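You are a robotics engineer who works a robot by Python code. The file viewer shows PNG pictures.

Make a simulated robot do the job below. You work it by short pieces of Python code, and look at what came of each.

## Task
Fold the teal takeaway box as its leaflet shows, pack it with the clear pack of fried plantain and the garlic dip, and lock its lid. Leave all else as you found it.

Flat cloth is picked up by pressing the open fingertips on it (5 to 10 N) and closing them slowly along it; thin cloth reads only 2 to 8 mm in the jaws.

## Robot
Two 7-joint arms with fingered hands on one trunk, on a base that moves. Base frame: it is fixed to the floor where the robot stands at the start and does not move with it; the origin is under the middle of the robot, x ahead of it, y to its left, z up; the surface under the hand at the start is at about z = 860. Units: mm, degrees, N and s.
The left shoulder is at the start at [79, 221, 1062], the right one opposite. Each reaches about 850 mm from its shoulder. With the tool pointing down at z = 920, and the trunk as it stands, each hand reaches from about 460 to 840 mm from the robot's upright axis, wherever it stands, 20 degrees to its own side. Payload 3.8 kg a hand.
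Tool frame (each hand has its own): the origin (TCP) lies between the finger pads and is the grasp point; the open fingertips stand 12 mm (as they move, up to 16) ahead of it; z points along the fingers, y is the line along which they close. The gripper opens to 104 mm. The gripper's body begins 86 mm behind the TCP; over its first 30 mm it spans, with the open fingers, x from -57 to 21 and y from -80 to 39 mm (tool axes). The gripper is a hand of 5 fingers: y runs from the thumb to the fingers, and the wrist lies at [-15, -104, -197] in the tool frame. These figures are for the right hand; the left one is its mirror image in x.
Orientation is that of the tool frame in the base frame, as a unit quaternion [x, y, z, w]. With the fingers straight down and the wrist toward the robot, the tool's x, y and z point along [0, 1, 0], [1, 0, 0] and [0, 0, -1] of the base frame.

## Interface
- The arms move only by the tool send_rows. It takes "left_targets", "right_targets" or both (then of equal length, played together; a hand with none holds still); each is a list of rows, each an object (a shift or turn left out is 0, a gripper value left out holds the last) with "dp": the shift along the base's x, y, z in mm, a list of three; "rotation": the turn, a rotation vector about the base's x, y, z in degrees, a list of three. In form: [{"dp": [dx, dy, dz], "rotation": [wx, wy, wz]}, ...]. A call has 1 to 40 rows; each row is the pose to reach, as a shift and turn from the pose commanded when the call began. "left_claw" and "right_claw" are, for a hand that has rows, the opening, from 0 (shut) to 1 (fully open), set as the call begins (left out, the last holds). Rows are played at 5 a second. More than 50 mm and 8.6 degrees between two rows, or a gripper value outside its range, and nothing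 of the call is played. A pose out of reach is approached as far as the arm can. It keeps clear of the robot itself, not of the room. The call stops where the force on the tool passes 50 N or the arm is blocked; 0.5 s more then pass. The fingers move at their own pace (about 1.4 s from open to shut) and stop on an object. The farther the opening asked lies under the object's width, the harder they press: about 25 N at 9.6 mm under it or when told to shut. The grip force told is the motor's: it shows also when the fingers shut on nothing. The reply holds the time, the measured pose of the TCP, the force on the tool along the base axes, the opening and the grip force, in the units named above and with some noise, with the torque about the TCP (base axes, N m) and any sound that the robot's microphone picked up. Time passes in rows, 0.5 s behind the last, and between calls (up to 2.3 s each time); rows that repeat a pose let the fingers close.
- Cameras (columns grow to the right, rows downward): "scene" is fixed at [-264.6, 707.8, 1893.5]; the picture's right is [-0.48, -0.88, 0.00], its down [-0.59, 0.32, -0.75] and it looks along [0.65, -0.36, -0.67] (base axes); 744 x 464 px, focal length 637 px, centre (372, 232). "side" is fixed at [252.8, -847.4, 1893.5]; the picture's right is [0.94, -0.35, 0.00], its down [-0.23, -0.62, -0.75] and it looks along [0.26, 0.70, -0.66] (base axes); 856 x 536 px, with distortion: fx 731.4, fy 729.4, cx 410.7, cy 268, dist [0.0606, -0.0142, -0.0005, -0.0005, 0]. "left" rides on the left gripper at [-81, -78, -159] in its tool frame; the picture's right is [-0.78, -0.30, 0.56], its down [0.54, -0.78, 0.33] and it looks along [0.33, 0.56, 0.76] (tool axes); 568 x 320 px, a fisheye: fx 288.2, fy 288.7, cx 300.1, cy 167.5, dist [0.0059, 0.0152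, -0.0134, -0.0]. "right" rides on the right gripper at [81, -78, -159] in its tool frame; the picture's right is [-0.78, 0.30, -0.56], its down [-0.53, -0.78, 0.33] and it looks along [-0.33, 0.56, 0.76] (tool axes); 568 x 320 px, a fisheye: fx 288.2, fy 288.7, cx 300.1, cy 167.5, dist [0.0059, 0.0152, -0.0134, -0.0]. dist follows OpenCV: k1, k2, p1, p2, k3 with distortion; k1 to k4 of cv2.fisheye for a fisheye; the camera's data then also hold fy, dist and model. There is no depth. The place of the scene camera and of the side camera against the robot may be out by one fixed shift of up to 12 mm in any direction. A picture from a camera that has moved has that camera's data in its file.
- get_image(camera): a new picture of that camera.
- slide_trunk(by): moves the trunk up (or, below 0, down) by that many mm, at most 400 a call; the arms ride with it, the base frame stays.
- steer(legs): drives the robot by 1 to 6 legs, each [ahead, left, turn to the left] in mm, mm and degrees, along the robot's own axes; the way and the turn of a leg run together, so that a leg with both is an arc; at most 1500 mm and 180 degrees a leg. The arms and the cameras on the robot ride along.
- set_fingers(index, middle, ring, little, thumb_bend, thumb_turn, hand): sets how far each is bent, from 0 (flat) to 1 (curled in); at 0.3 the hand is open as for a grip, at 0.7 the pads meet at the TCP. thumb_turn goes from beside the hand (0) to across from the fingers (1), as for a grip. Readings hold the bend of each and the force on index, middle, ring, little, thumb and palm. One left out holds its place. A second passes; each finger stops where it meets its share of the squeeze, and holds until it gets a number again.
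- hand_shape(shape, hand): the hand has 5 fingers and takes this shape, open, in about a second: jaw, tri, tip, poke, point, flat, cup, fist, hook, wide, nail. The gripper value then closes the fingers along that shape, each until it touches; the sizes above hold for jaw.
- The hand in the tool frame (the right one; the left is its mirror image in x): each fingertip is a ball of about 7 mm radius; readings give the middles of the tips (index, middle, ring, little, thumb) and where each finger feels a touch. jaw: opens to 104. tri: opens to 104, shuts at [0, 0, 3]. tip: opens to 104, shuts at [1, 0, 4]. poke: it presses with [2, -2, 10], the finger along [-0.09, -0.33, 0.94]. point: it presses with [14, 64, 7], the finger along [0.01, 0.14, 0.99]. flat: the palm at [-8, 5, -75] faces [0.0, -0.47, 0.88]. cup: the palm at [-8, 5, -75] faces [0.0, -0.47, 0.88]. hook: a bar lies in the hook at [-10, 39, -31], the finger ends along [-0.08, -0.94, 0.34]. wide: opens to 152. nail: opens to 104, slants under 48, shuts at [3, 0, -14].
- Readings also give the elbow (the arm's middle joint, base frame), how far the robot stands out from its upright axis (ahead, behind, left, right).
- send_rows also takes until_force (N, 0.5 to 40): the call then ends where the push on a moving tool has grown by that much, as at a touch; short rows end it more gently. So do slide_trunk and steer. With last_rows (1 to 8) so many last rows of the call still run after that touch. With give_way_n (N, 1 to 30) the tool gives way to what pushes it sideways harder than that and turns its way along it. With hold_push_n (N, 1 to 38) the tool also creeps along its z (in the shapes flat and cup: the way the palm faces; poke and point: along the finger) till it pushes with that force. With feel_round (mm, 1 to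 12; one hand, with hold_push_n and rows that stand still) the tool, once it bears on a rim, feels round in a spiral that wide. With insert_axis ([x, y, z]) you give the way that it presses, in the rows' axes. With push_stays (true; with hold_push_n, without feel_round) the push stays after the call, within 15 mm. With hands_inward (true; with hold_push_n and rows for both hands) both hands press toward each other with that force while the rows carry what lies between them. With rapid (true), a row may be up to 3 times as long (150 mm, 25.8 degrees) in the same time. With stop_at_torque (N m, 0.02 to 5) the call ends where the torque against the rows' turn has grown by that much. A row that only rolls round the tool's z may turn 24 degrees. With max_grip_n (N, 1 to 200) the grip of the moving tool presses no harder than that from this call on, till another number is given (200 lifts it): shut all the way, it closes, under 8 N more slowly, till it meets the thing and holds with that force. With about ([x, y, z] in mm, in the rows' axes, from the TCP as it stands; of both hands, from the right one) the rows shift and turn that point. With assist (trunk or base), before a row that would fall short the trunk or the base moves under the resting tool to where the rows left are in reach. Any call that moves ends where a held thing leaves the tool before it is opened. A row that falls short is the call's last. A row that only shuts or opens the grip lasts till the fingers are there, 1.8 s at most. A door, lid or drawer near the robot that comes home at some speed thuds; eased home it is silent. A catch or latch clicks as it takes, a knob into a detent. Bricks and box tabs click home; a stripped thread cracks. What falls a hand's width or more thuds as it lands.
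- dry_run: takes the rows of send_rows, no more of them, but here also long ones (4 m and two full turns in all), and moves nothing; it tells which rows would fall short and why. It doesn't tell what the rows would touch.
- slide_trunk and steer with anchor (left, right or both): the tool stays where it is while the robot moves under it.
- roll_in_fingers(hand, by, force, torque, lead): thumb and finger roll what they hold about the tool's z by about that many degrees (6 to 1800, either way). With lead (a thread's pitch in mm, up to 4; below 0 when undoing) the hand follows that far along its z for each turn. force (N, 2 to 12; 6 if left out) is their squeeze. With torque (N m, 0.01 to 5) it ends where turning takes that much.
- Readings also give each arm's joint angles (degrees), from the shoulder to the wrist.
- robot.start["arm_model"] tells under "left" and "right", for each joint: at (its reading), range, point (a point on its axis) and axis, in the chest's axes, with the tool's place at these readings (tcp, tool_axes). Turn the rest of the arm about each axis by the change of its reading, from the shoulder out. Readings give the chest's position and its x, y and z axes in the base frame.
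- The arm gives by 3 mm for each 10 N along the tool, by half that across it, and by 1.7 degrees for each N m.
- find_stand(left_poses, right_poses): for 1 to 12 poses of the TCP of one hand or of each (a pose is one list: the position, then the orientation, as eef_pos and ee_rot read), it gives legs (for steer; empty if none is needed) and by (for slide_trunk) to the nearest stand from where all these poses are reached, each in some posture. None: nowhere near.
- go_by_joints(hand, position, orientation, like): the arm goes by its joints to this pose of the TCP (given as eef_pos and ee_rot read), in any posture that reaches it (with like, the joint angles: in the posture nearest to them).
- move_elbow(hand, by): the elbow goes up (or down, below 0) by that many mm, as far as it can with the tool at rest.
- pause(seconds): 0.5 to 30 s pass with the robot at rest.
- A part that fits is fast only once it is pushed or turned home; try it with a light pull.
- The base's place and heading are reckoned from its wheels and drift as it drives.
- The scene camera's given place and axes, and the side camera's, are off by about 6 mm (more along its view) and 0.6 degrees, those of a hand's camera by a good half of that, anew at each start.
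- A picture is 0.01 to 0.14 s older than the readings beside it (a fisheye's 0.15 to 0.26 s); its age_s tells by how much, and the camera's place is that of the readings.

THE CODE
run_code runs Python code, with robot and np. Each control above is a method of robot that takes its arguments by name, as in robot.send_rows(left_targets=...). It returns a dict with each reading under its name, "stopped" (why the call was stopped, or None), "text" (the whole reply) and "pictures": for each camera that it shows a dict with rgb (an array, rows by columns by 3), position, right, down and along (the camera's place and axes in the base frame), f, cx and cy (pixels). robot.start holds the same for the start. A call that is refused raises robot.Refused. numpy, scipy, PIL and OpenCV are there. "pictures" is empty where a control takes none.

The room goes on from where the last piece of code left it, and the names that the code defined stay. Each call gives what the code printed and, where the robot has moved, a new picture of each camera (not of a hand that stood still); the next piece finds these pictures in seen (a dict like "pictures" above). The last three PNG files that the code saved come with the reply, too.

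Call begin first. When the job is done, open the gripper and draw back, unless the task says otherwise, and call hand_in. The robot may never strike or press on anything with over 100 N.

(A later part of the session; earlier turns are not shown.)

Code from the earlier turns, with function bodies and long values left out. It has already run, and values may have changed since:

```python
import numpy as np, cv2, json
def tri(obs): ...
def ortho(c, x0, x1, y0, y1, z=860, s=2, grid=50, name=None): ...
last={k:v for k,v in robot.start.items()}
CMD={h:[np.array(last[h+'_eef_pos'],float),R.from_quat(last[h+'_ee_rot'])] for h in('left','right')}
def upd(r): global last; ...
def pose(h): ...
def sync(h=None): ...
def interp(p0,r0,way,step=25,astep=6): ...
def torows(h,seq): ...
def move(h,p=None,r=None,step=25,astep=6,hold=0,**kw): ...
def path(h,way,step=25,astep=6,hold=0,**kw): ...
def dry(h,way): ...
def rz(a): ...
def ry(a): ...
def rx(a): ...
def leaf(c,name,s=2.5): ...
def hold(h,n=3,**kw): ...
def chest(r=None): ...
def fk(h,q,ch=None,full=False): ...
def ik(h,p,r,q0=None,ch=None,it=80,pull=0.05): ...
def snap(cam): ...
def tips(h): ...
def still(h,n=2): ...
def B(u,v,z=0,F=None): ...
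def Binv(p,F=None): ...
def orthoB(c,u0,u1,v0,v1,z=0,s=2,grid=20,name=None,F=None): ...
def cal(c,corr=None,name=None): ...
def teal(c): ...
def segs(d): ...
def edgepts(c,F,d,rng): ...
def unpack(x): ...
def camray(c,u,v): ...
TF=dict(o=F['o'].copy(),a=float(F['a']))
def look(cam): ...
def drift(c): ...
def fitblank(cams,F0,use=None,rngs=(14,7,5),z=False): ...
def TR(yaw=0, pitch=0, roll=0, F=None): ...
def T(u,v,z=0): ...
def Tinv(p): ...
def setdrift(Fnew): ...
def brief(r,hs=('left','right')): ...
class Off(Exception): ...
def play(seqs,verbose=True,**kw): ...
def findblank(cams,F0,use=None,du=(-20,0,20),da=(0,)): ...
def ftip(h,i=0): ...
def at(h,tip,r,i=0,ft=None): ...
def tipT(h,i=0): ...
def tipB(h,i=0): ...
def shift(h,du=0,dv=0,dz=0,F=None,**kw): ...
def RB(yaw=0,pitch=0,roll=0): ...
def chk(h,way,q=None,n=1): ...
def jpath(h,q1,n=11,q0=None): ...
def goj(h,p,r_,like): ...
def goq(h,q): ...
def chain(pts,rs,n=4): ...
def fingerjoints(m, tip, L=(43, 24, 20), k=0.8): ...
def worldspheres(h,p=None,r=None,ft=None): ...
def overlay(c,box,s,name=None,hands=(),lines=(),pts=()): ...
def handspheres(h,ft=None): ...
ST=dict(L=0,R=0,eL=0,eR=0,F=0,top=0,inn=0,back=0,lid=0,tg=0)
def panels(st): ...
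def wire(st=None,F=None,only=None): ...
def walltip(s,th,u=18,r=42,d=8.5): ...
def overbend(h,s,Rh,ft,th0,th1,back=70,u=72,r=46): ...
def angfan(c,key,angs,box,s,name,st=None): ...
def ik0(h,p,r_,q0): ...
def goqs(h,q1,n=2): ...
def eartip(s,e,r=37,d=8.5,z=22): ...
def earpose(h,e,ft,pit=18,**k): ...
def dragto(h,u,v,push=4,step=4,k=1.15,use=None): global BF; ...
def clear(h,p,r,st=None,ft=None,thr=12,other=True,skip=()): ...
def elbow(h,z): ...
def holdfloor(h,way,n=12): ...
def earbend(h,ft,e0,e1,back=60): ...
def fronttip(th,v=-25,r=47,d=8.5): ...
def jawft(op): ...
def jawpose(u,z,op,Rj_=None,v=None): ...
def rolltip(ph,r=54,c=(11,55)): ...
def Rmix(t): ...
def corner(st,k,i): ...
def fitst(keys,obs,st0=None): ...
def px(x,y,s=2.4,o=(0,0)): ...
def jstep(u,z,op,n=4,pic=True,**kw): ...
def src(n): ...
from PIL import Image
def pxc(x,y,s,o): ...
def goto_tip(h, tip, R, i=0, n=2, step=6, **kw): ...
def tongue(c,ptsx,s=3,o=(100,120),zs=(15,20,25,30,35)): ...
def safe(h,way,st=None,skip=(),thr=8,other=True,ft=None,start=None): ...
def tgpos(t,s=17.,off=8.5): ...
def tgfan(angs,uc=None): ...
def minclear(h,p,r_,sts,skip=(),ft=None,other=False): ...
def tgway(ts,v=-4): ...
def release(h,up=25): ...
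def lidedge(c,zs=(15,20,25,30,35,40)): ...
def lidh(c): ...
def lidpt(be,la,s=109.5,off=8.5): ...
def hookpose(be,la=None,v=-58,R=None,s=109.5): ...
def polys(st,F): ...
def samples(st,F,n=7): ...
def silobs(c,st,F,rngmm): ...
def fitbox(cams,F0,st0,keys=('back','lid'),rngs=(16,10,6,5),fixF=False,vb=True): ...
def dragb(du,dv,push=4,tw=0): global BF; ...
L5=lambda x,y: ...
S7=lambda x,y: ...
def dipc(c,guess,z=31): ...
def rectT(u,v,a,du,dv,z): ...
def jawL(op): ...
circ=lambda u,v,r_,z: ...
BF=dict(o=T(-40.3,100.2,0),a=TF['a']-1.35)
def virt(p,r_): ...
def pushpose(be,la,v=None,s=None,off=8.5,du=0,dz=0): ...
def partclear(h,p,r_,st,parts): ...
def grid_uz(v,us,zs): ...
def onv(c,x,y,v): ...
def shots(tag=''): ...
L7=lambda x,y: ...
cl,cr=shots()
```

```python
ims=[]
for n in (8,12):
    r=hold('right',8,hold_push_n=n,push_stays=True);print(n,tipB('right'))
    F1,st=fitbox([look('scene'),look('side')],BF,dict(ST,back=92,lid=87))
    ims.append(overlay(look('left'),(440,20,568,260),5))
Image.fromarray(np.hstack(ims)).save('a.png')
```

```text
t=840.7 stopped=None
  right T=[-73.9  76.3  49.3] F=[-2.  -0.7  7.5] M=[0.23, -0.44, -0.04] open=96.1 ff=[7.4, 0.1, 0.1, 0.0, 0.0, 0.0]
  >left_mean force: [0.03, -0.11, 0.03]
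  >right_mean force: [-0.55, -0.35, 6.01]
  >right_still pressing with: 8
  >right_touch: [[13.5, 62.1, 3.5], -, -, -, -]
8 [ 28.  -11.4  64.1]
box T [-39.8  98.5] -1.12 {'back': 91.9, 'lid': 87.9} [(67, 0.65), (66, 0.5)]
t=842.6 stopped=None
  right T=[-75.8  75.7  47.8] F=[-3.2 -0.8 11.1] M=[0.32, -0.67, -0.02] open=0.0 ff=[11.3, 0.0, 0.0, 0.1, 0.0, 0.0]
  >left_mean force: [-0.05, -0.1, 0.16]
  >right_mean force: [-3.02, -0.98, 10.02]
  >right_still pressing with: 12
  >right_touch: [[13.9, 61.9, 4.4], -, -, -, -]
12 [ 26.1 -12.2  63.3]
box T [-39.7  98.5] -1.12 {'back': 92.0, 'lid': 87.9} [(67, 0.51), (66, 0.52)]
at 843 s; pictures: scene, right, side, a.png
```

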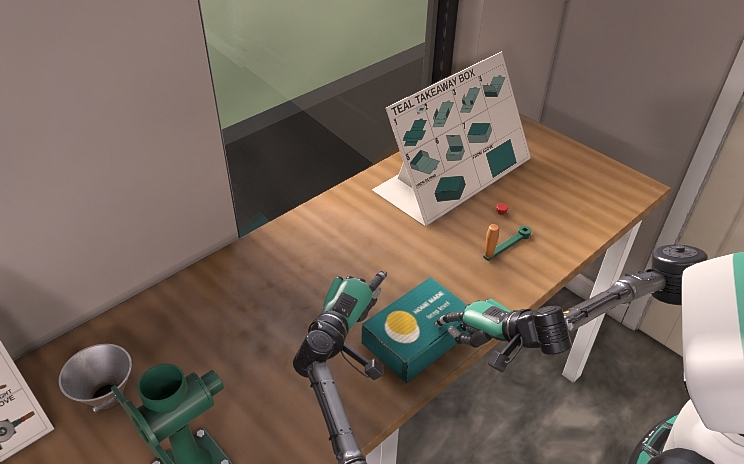

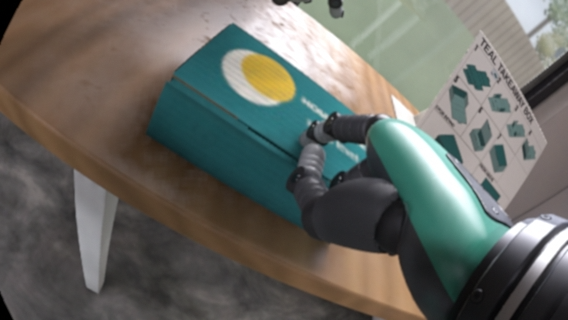

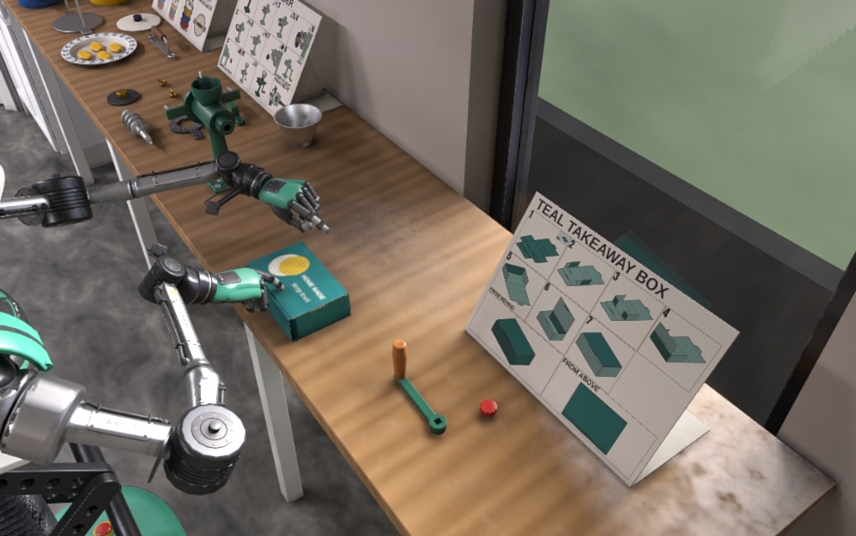

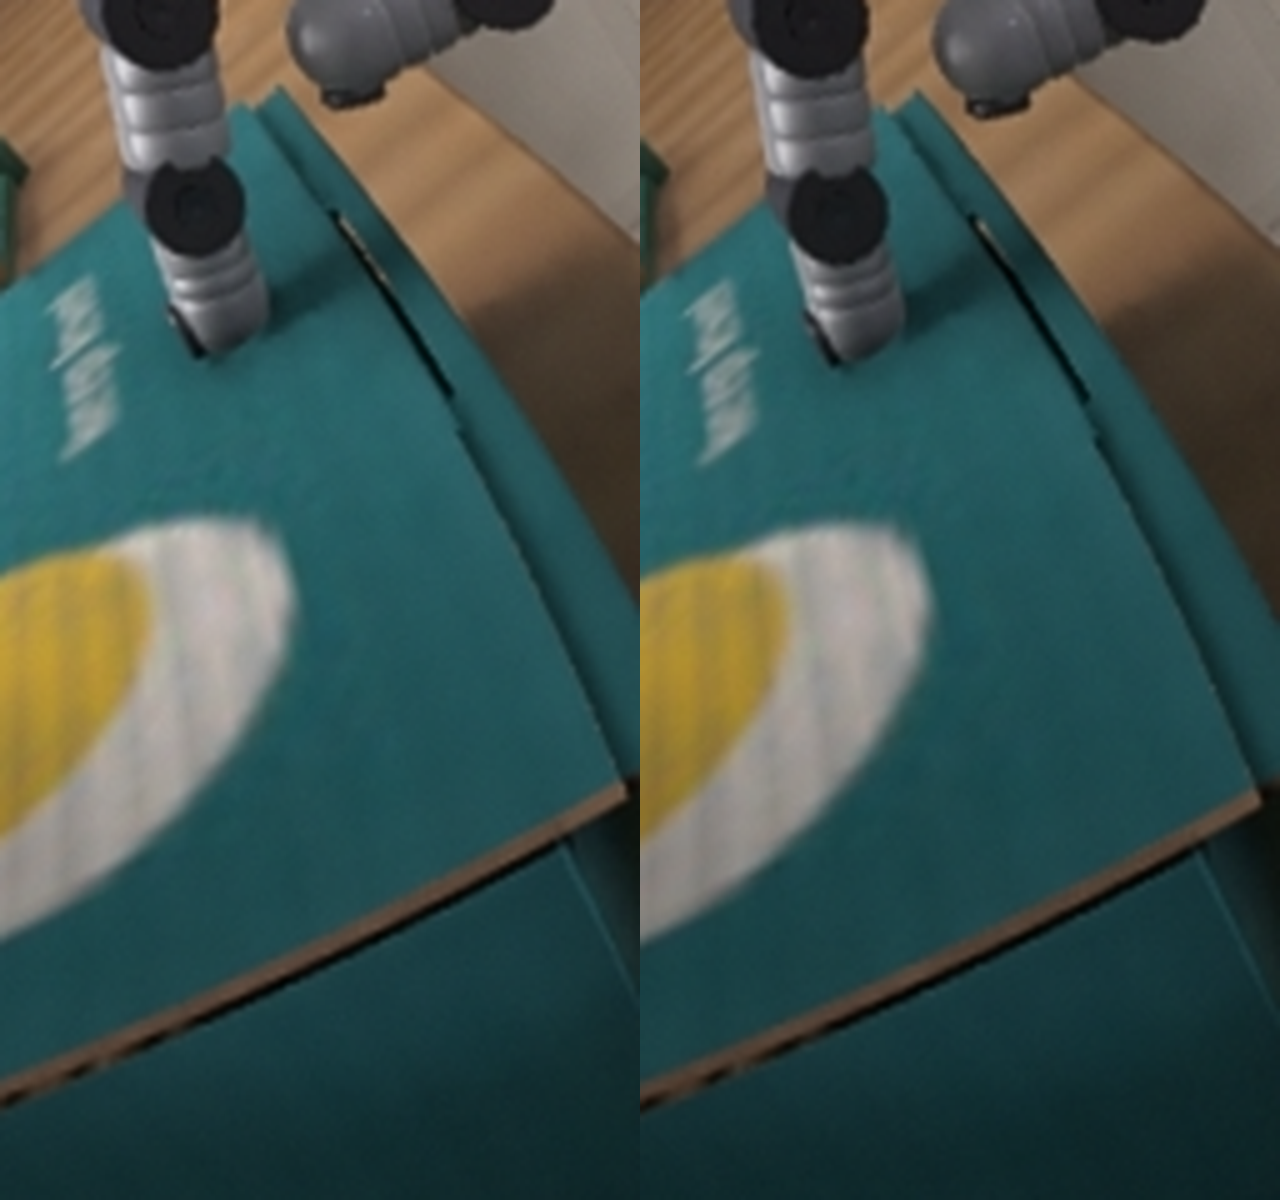

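```python
upd(robot.pause(seconds=2))
for n in (6,2): r=hold('right',6,hold_push_n=n,push_stays=True)
sync('right');r=shift('right',dz=8,step=0.8,hold=2);print(tipB('right'))
r=shift('right',dz=10,step=2,hold=2);print(tipB('right'))
r=upd(robot.pause(seconds=3));brief(r,('right',))
F1,st=fitbox([look('scene'),look('side')],BF,dict(ST,back=92,lid=87))
overlay(look('left'),(300,0,568,320),3.3,'a.png');
```

```text
t=846.3 stopped=None
  right T=[-75.2  75.9  50.9] F=[-0.4 -0.6  5.6] M=[0.2, -0.39, 0.02] open=0.0 ff=[6.9, 0.0, 0.0, 0.0, 0.0, 0.0]
  >left_mean force: [0.22, 0.21, 0.03]
  >right_mean force: [-0.66, -0.42, 8.17]
  >right_still pressing with: 6
  >right_touch: [[13.6, 62.4, 5.6], -, -, -, -]
t=848.0 stopped=None
  right T=[-75.7  76.4  50.1] F=[ 1.8 -0.7  4.1] M=[0.1, -0.16, 0.0] open=96.0 ff=[3.1, 0.1, 0.0, 0.0, 0.1, 0.0]
  >left_mean force: [-0.09, -0.19, -0.08]
  >right_mean force: [0.81, 0.3, 4.15]
  >right_still pressing with: 2
  >right_touch: [[14.0, 60.6, 5.2], -, -, -, -]
t=850.6 stopped=None
  right T=[-75.9  76.   56.9] F=[ 0.2  1.  -0.8] M=[0.0, 0.01, -0.02] open=0.0 ff=[0.0, 0.0, 0.0, 0.0, 0.0, 0.0]
  >left_mean force: [0.1, -0.2, -0.16]
  >right_mean force: [-0.16, 0.38, -0.39]
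[ 27.1 -11.8  70.2]
t=852.1 stopped=None
  right T=[-76.4  76.   67.4] F=[0.2 0.  0. ] M=[0.01, 0.01, 0.02] open=0.0 ff=[0.0, 0.0, 0.0, 0.0, 0.1, 0.1]
  >left_mean force: [0.38, -0.02, -0.22]
  >right_mean force: [0.05, 0.17, 0.01]
[ 26.7 -11.8  80.6]
t=855.1 stopped=None
  right T=[-76.3  75.9  67.3] F=[0.4 0.8 0.2] M=[-0.03, 0.0, 0.0] open=0.0 ff=[0.0, 0.0, 0.0, 0.0, 0.0, 0.0]
  >left_mean force: [-0.09, 0.12, -0.02]
  >right_mean force: [-0.02, 0.04, -0.03]
box T [-39.6  98.6] -1.14 {'back': 92.0, 'lid': 87.8} [(68, 0.64), (66, 0.48)]
at 855 s; pictures: scene, right, side, a.png
```

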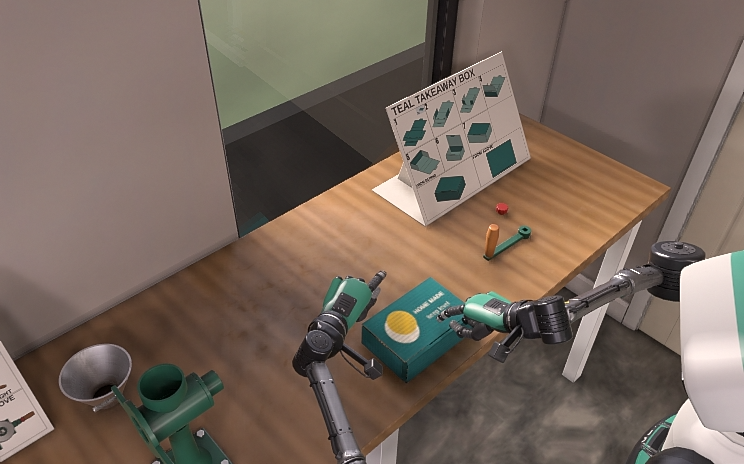

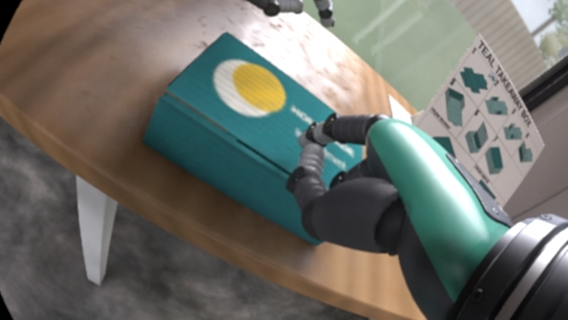

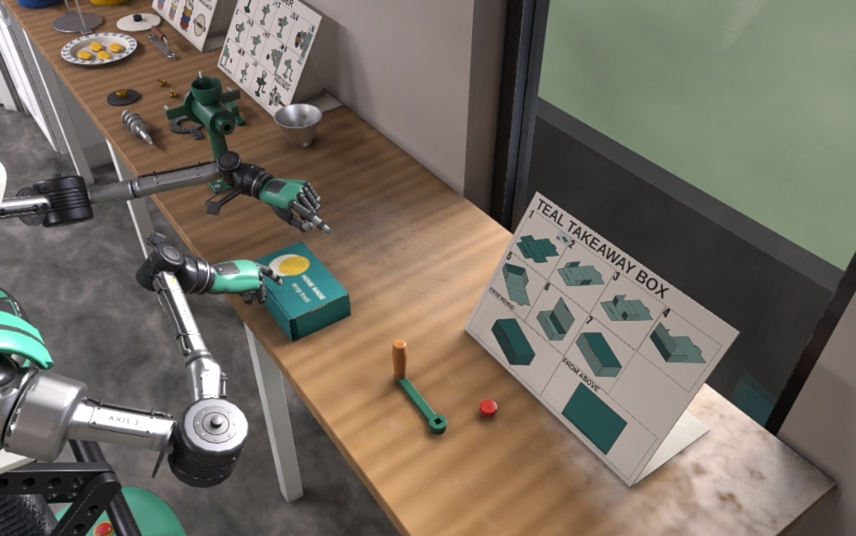

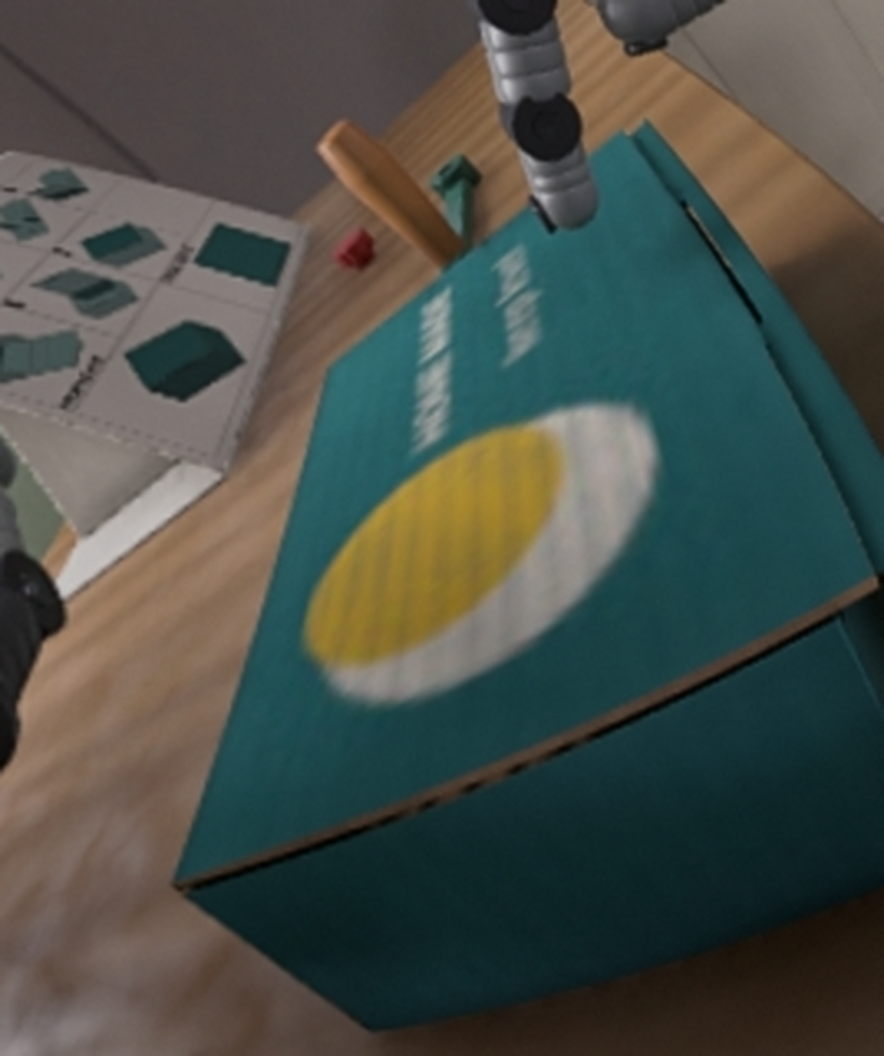

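```python
ST.update(back=92,lid=88,tg=90);sync()
p,r_=CMD['right']
way=[(p+[0,0,70],r_),(T(-90,-90,190),TR(10,10))]
print(safe('right',way,thr=25));r=path('right',way,step=20,hold=1,verbose=False)
p,r_=CMD['left']
way=[(p+[0,0,40]+rz(TF['a']).apply([0,40,0]),r_),(T(-20,330,150),TR(-35,10))]
print(safe('left',way,thr=25));r=path('left',way,step=18,hold=2,verbose=False)
for h in('left','right'):
    upd(robot.hand_shape(shape='jaw',hand=h));hold(h,6,**{h+'_claw':1.0},verbose=False)
r=upd(robot.pause(seconds=20));brief(r)
csn,cs=look('scene'),look('side')
F1,st=fitbox([csn,cs],BF,ST)
s0=robot.start['pictures']
Image.fromarray(np.vstack([np.hstack([s0['scene']['rgb'],csn['rgb']]),np.hstack([s0['side']['rgb'][:464,:744],cs['rgb'][:464,:744]])])).save('a.png')
d=[np.clip(np.abs(cv2.GaussianBlur(a.astype(float),(0,0),1)-cv2.GaussianBlur(b.astype(float),(0,0),1))*3,0,255).astype(np.uint8) for a,b in((s0['scene']['rgb'],csn['rgb']),(s0['side']['rgb'][:464],cs['rgb'][:464]))]
Image.fromarray(np.hstack(d)).save('b.png')
a=overlay(look('left'),(348,0,568,220),3.5);b=overlay(look('right'),(30,0,250,220),3.5)
Image.fromarray(np.hstack([a,b])).save('c.png')
```

```text
{'lid': (25.0, 'index12', '0/25')}
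{}
t=886.3 stopped=None
  left T=[-19.2 330.5 150.6] F=[ 0.1 -0.7  0.7] M=[-0.03, 0.03, 0.01] open=102.9 ff=[0.0, 0.1, 0.0, 0.0, 0.1, 0.0]
  right T=[-90.6 -91.2 190.5] F=[ 0.   0.5 -0.1] M=[-0.01, 0.05, 0.0] open=103.5 ff=[0.0, 0.1, 0.1, 0.0, 0.0, 0.1]
  >left_mean force: [0.0, -0.03, -0.01]
  >right_mean force: [0.05, 0.05, 0.01]
box T [-39.4  98.8] -1.23 {'back': 92.1, 'lid': 87.8} [(69, 0.59), (70, 0.82)]
at 886 s; pictures: scene, right, left, side, a.png, b.png, c.png
```

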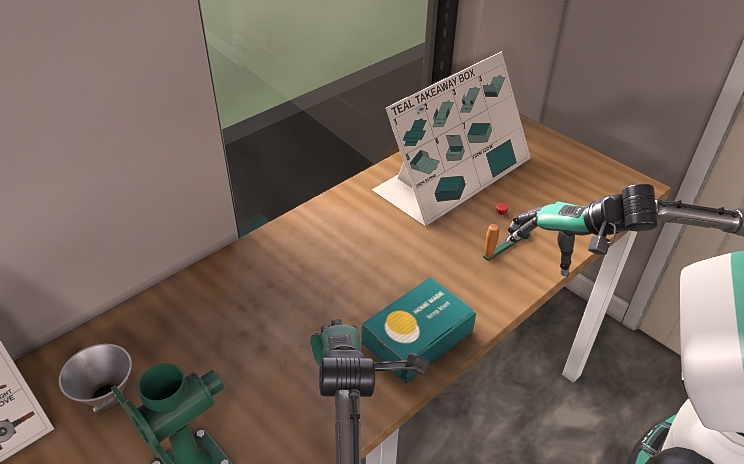

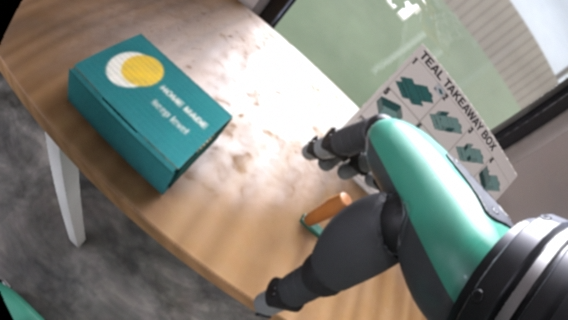

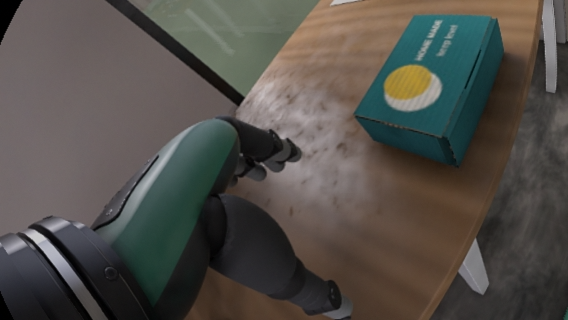

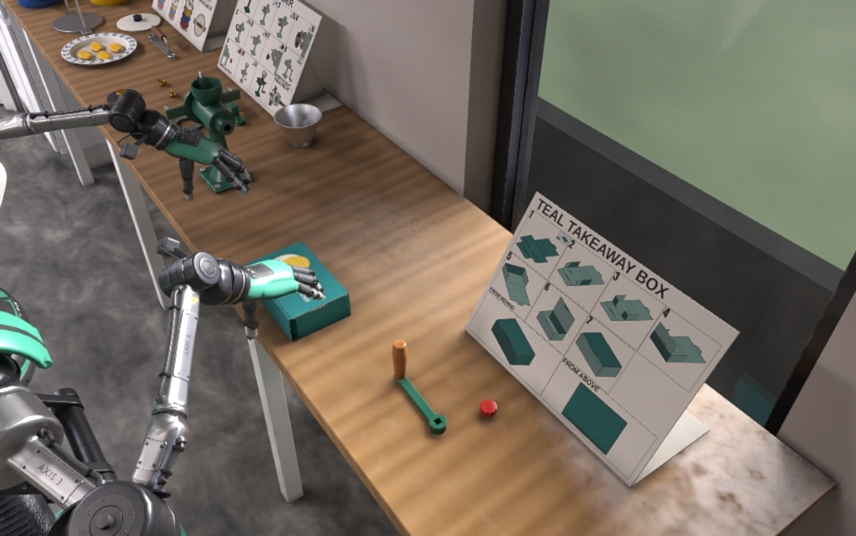

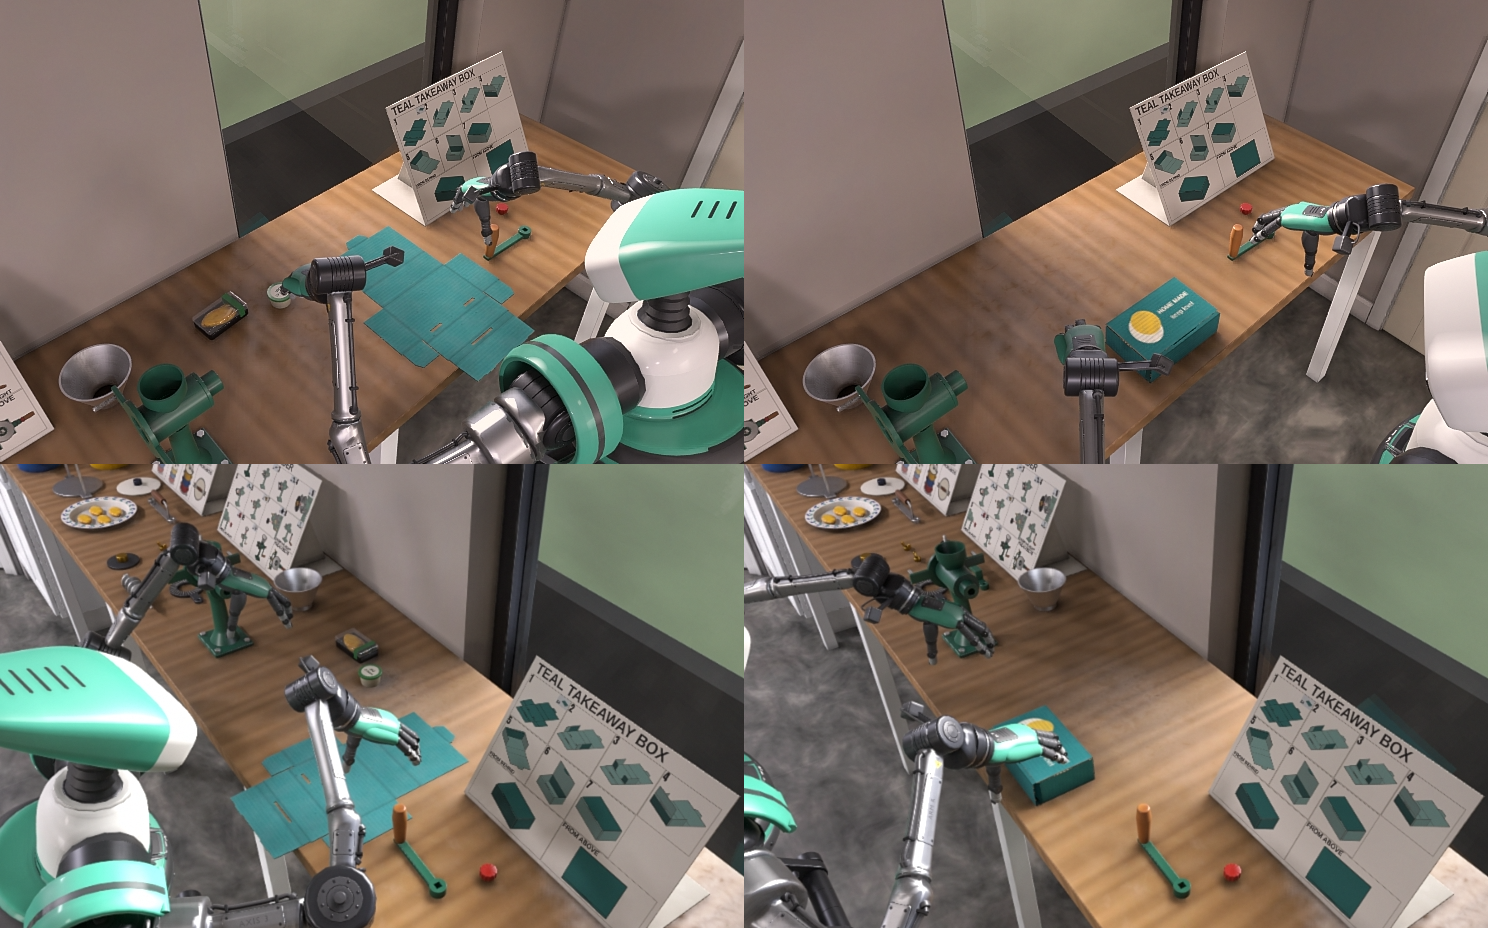

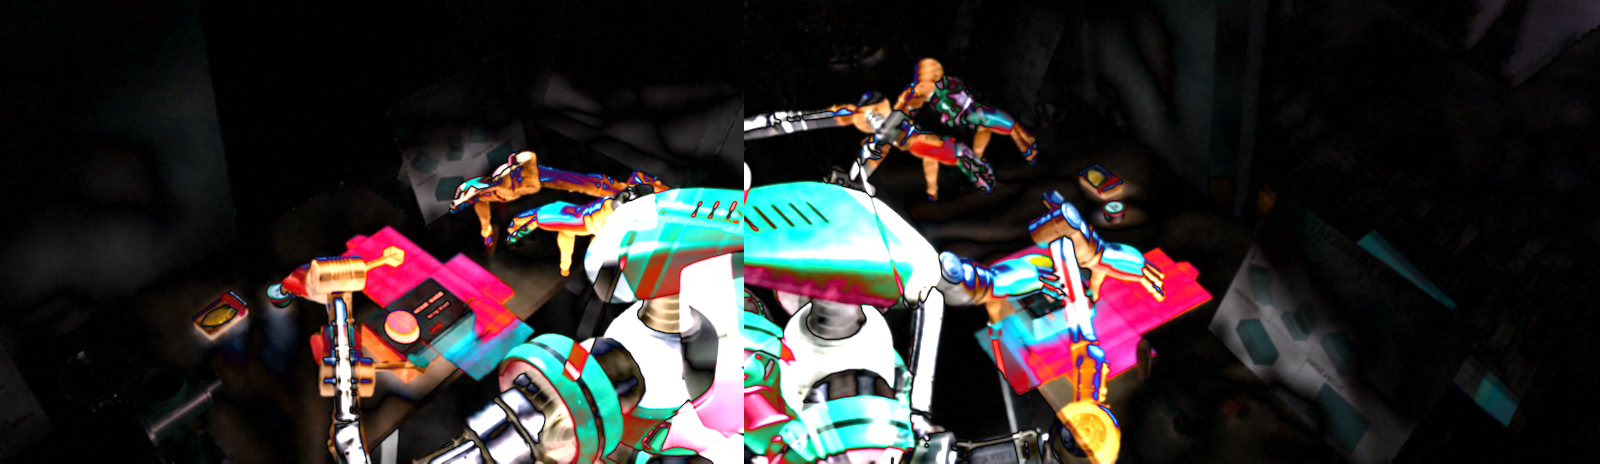

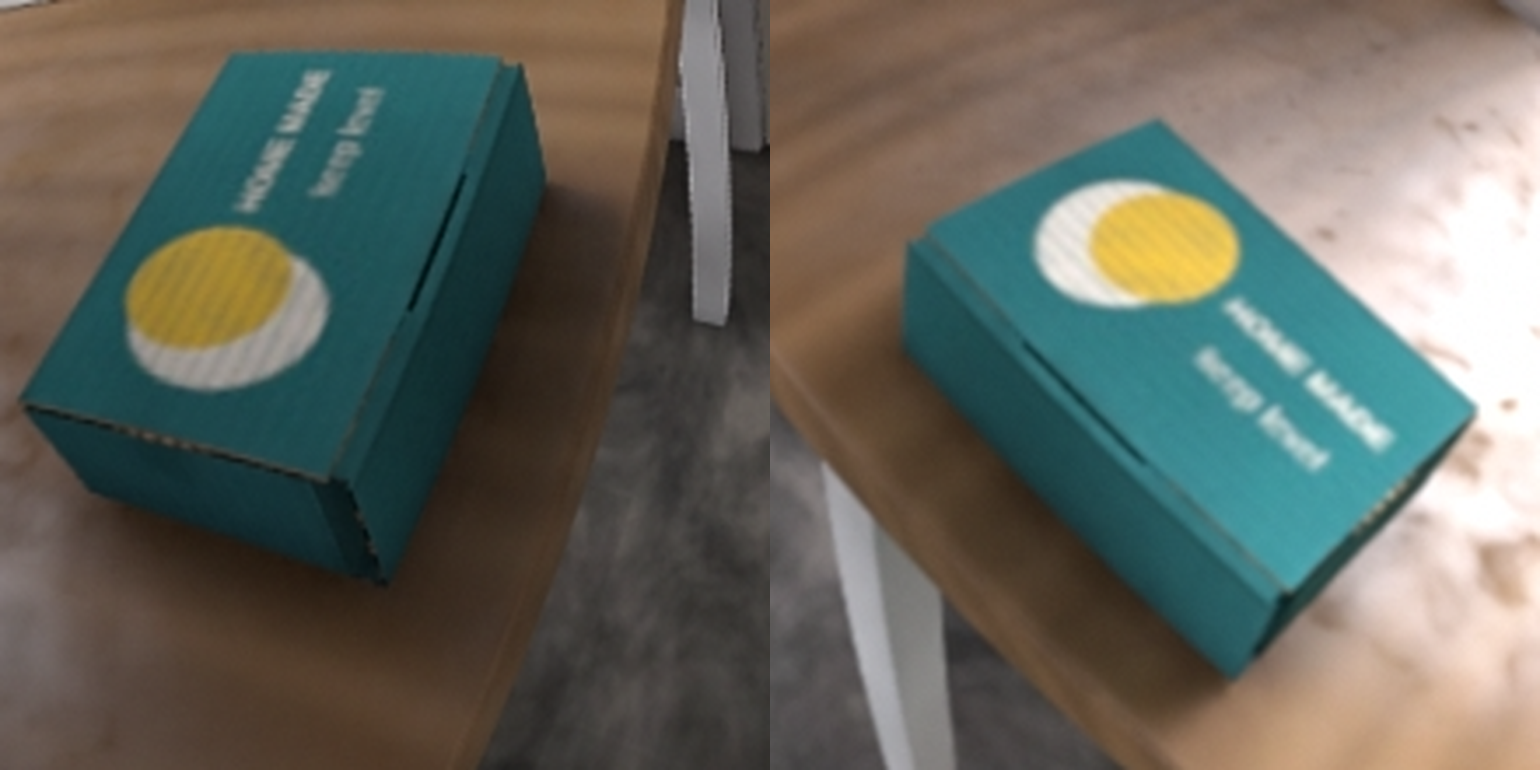

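Request:
hand_in()

```text
Handed in.
```

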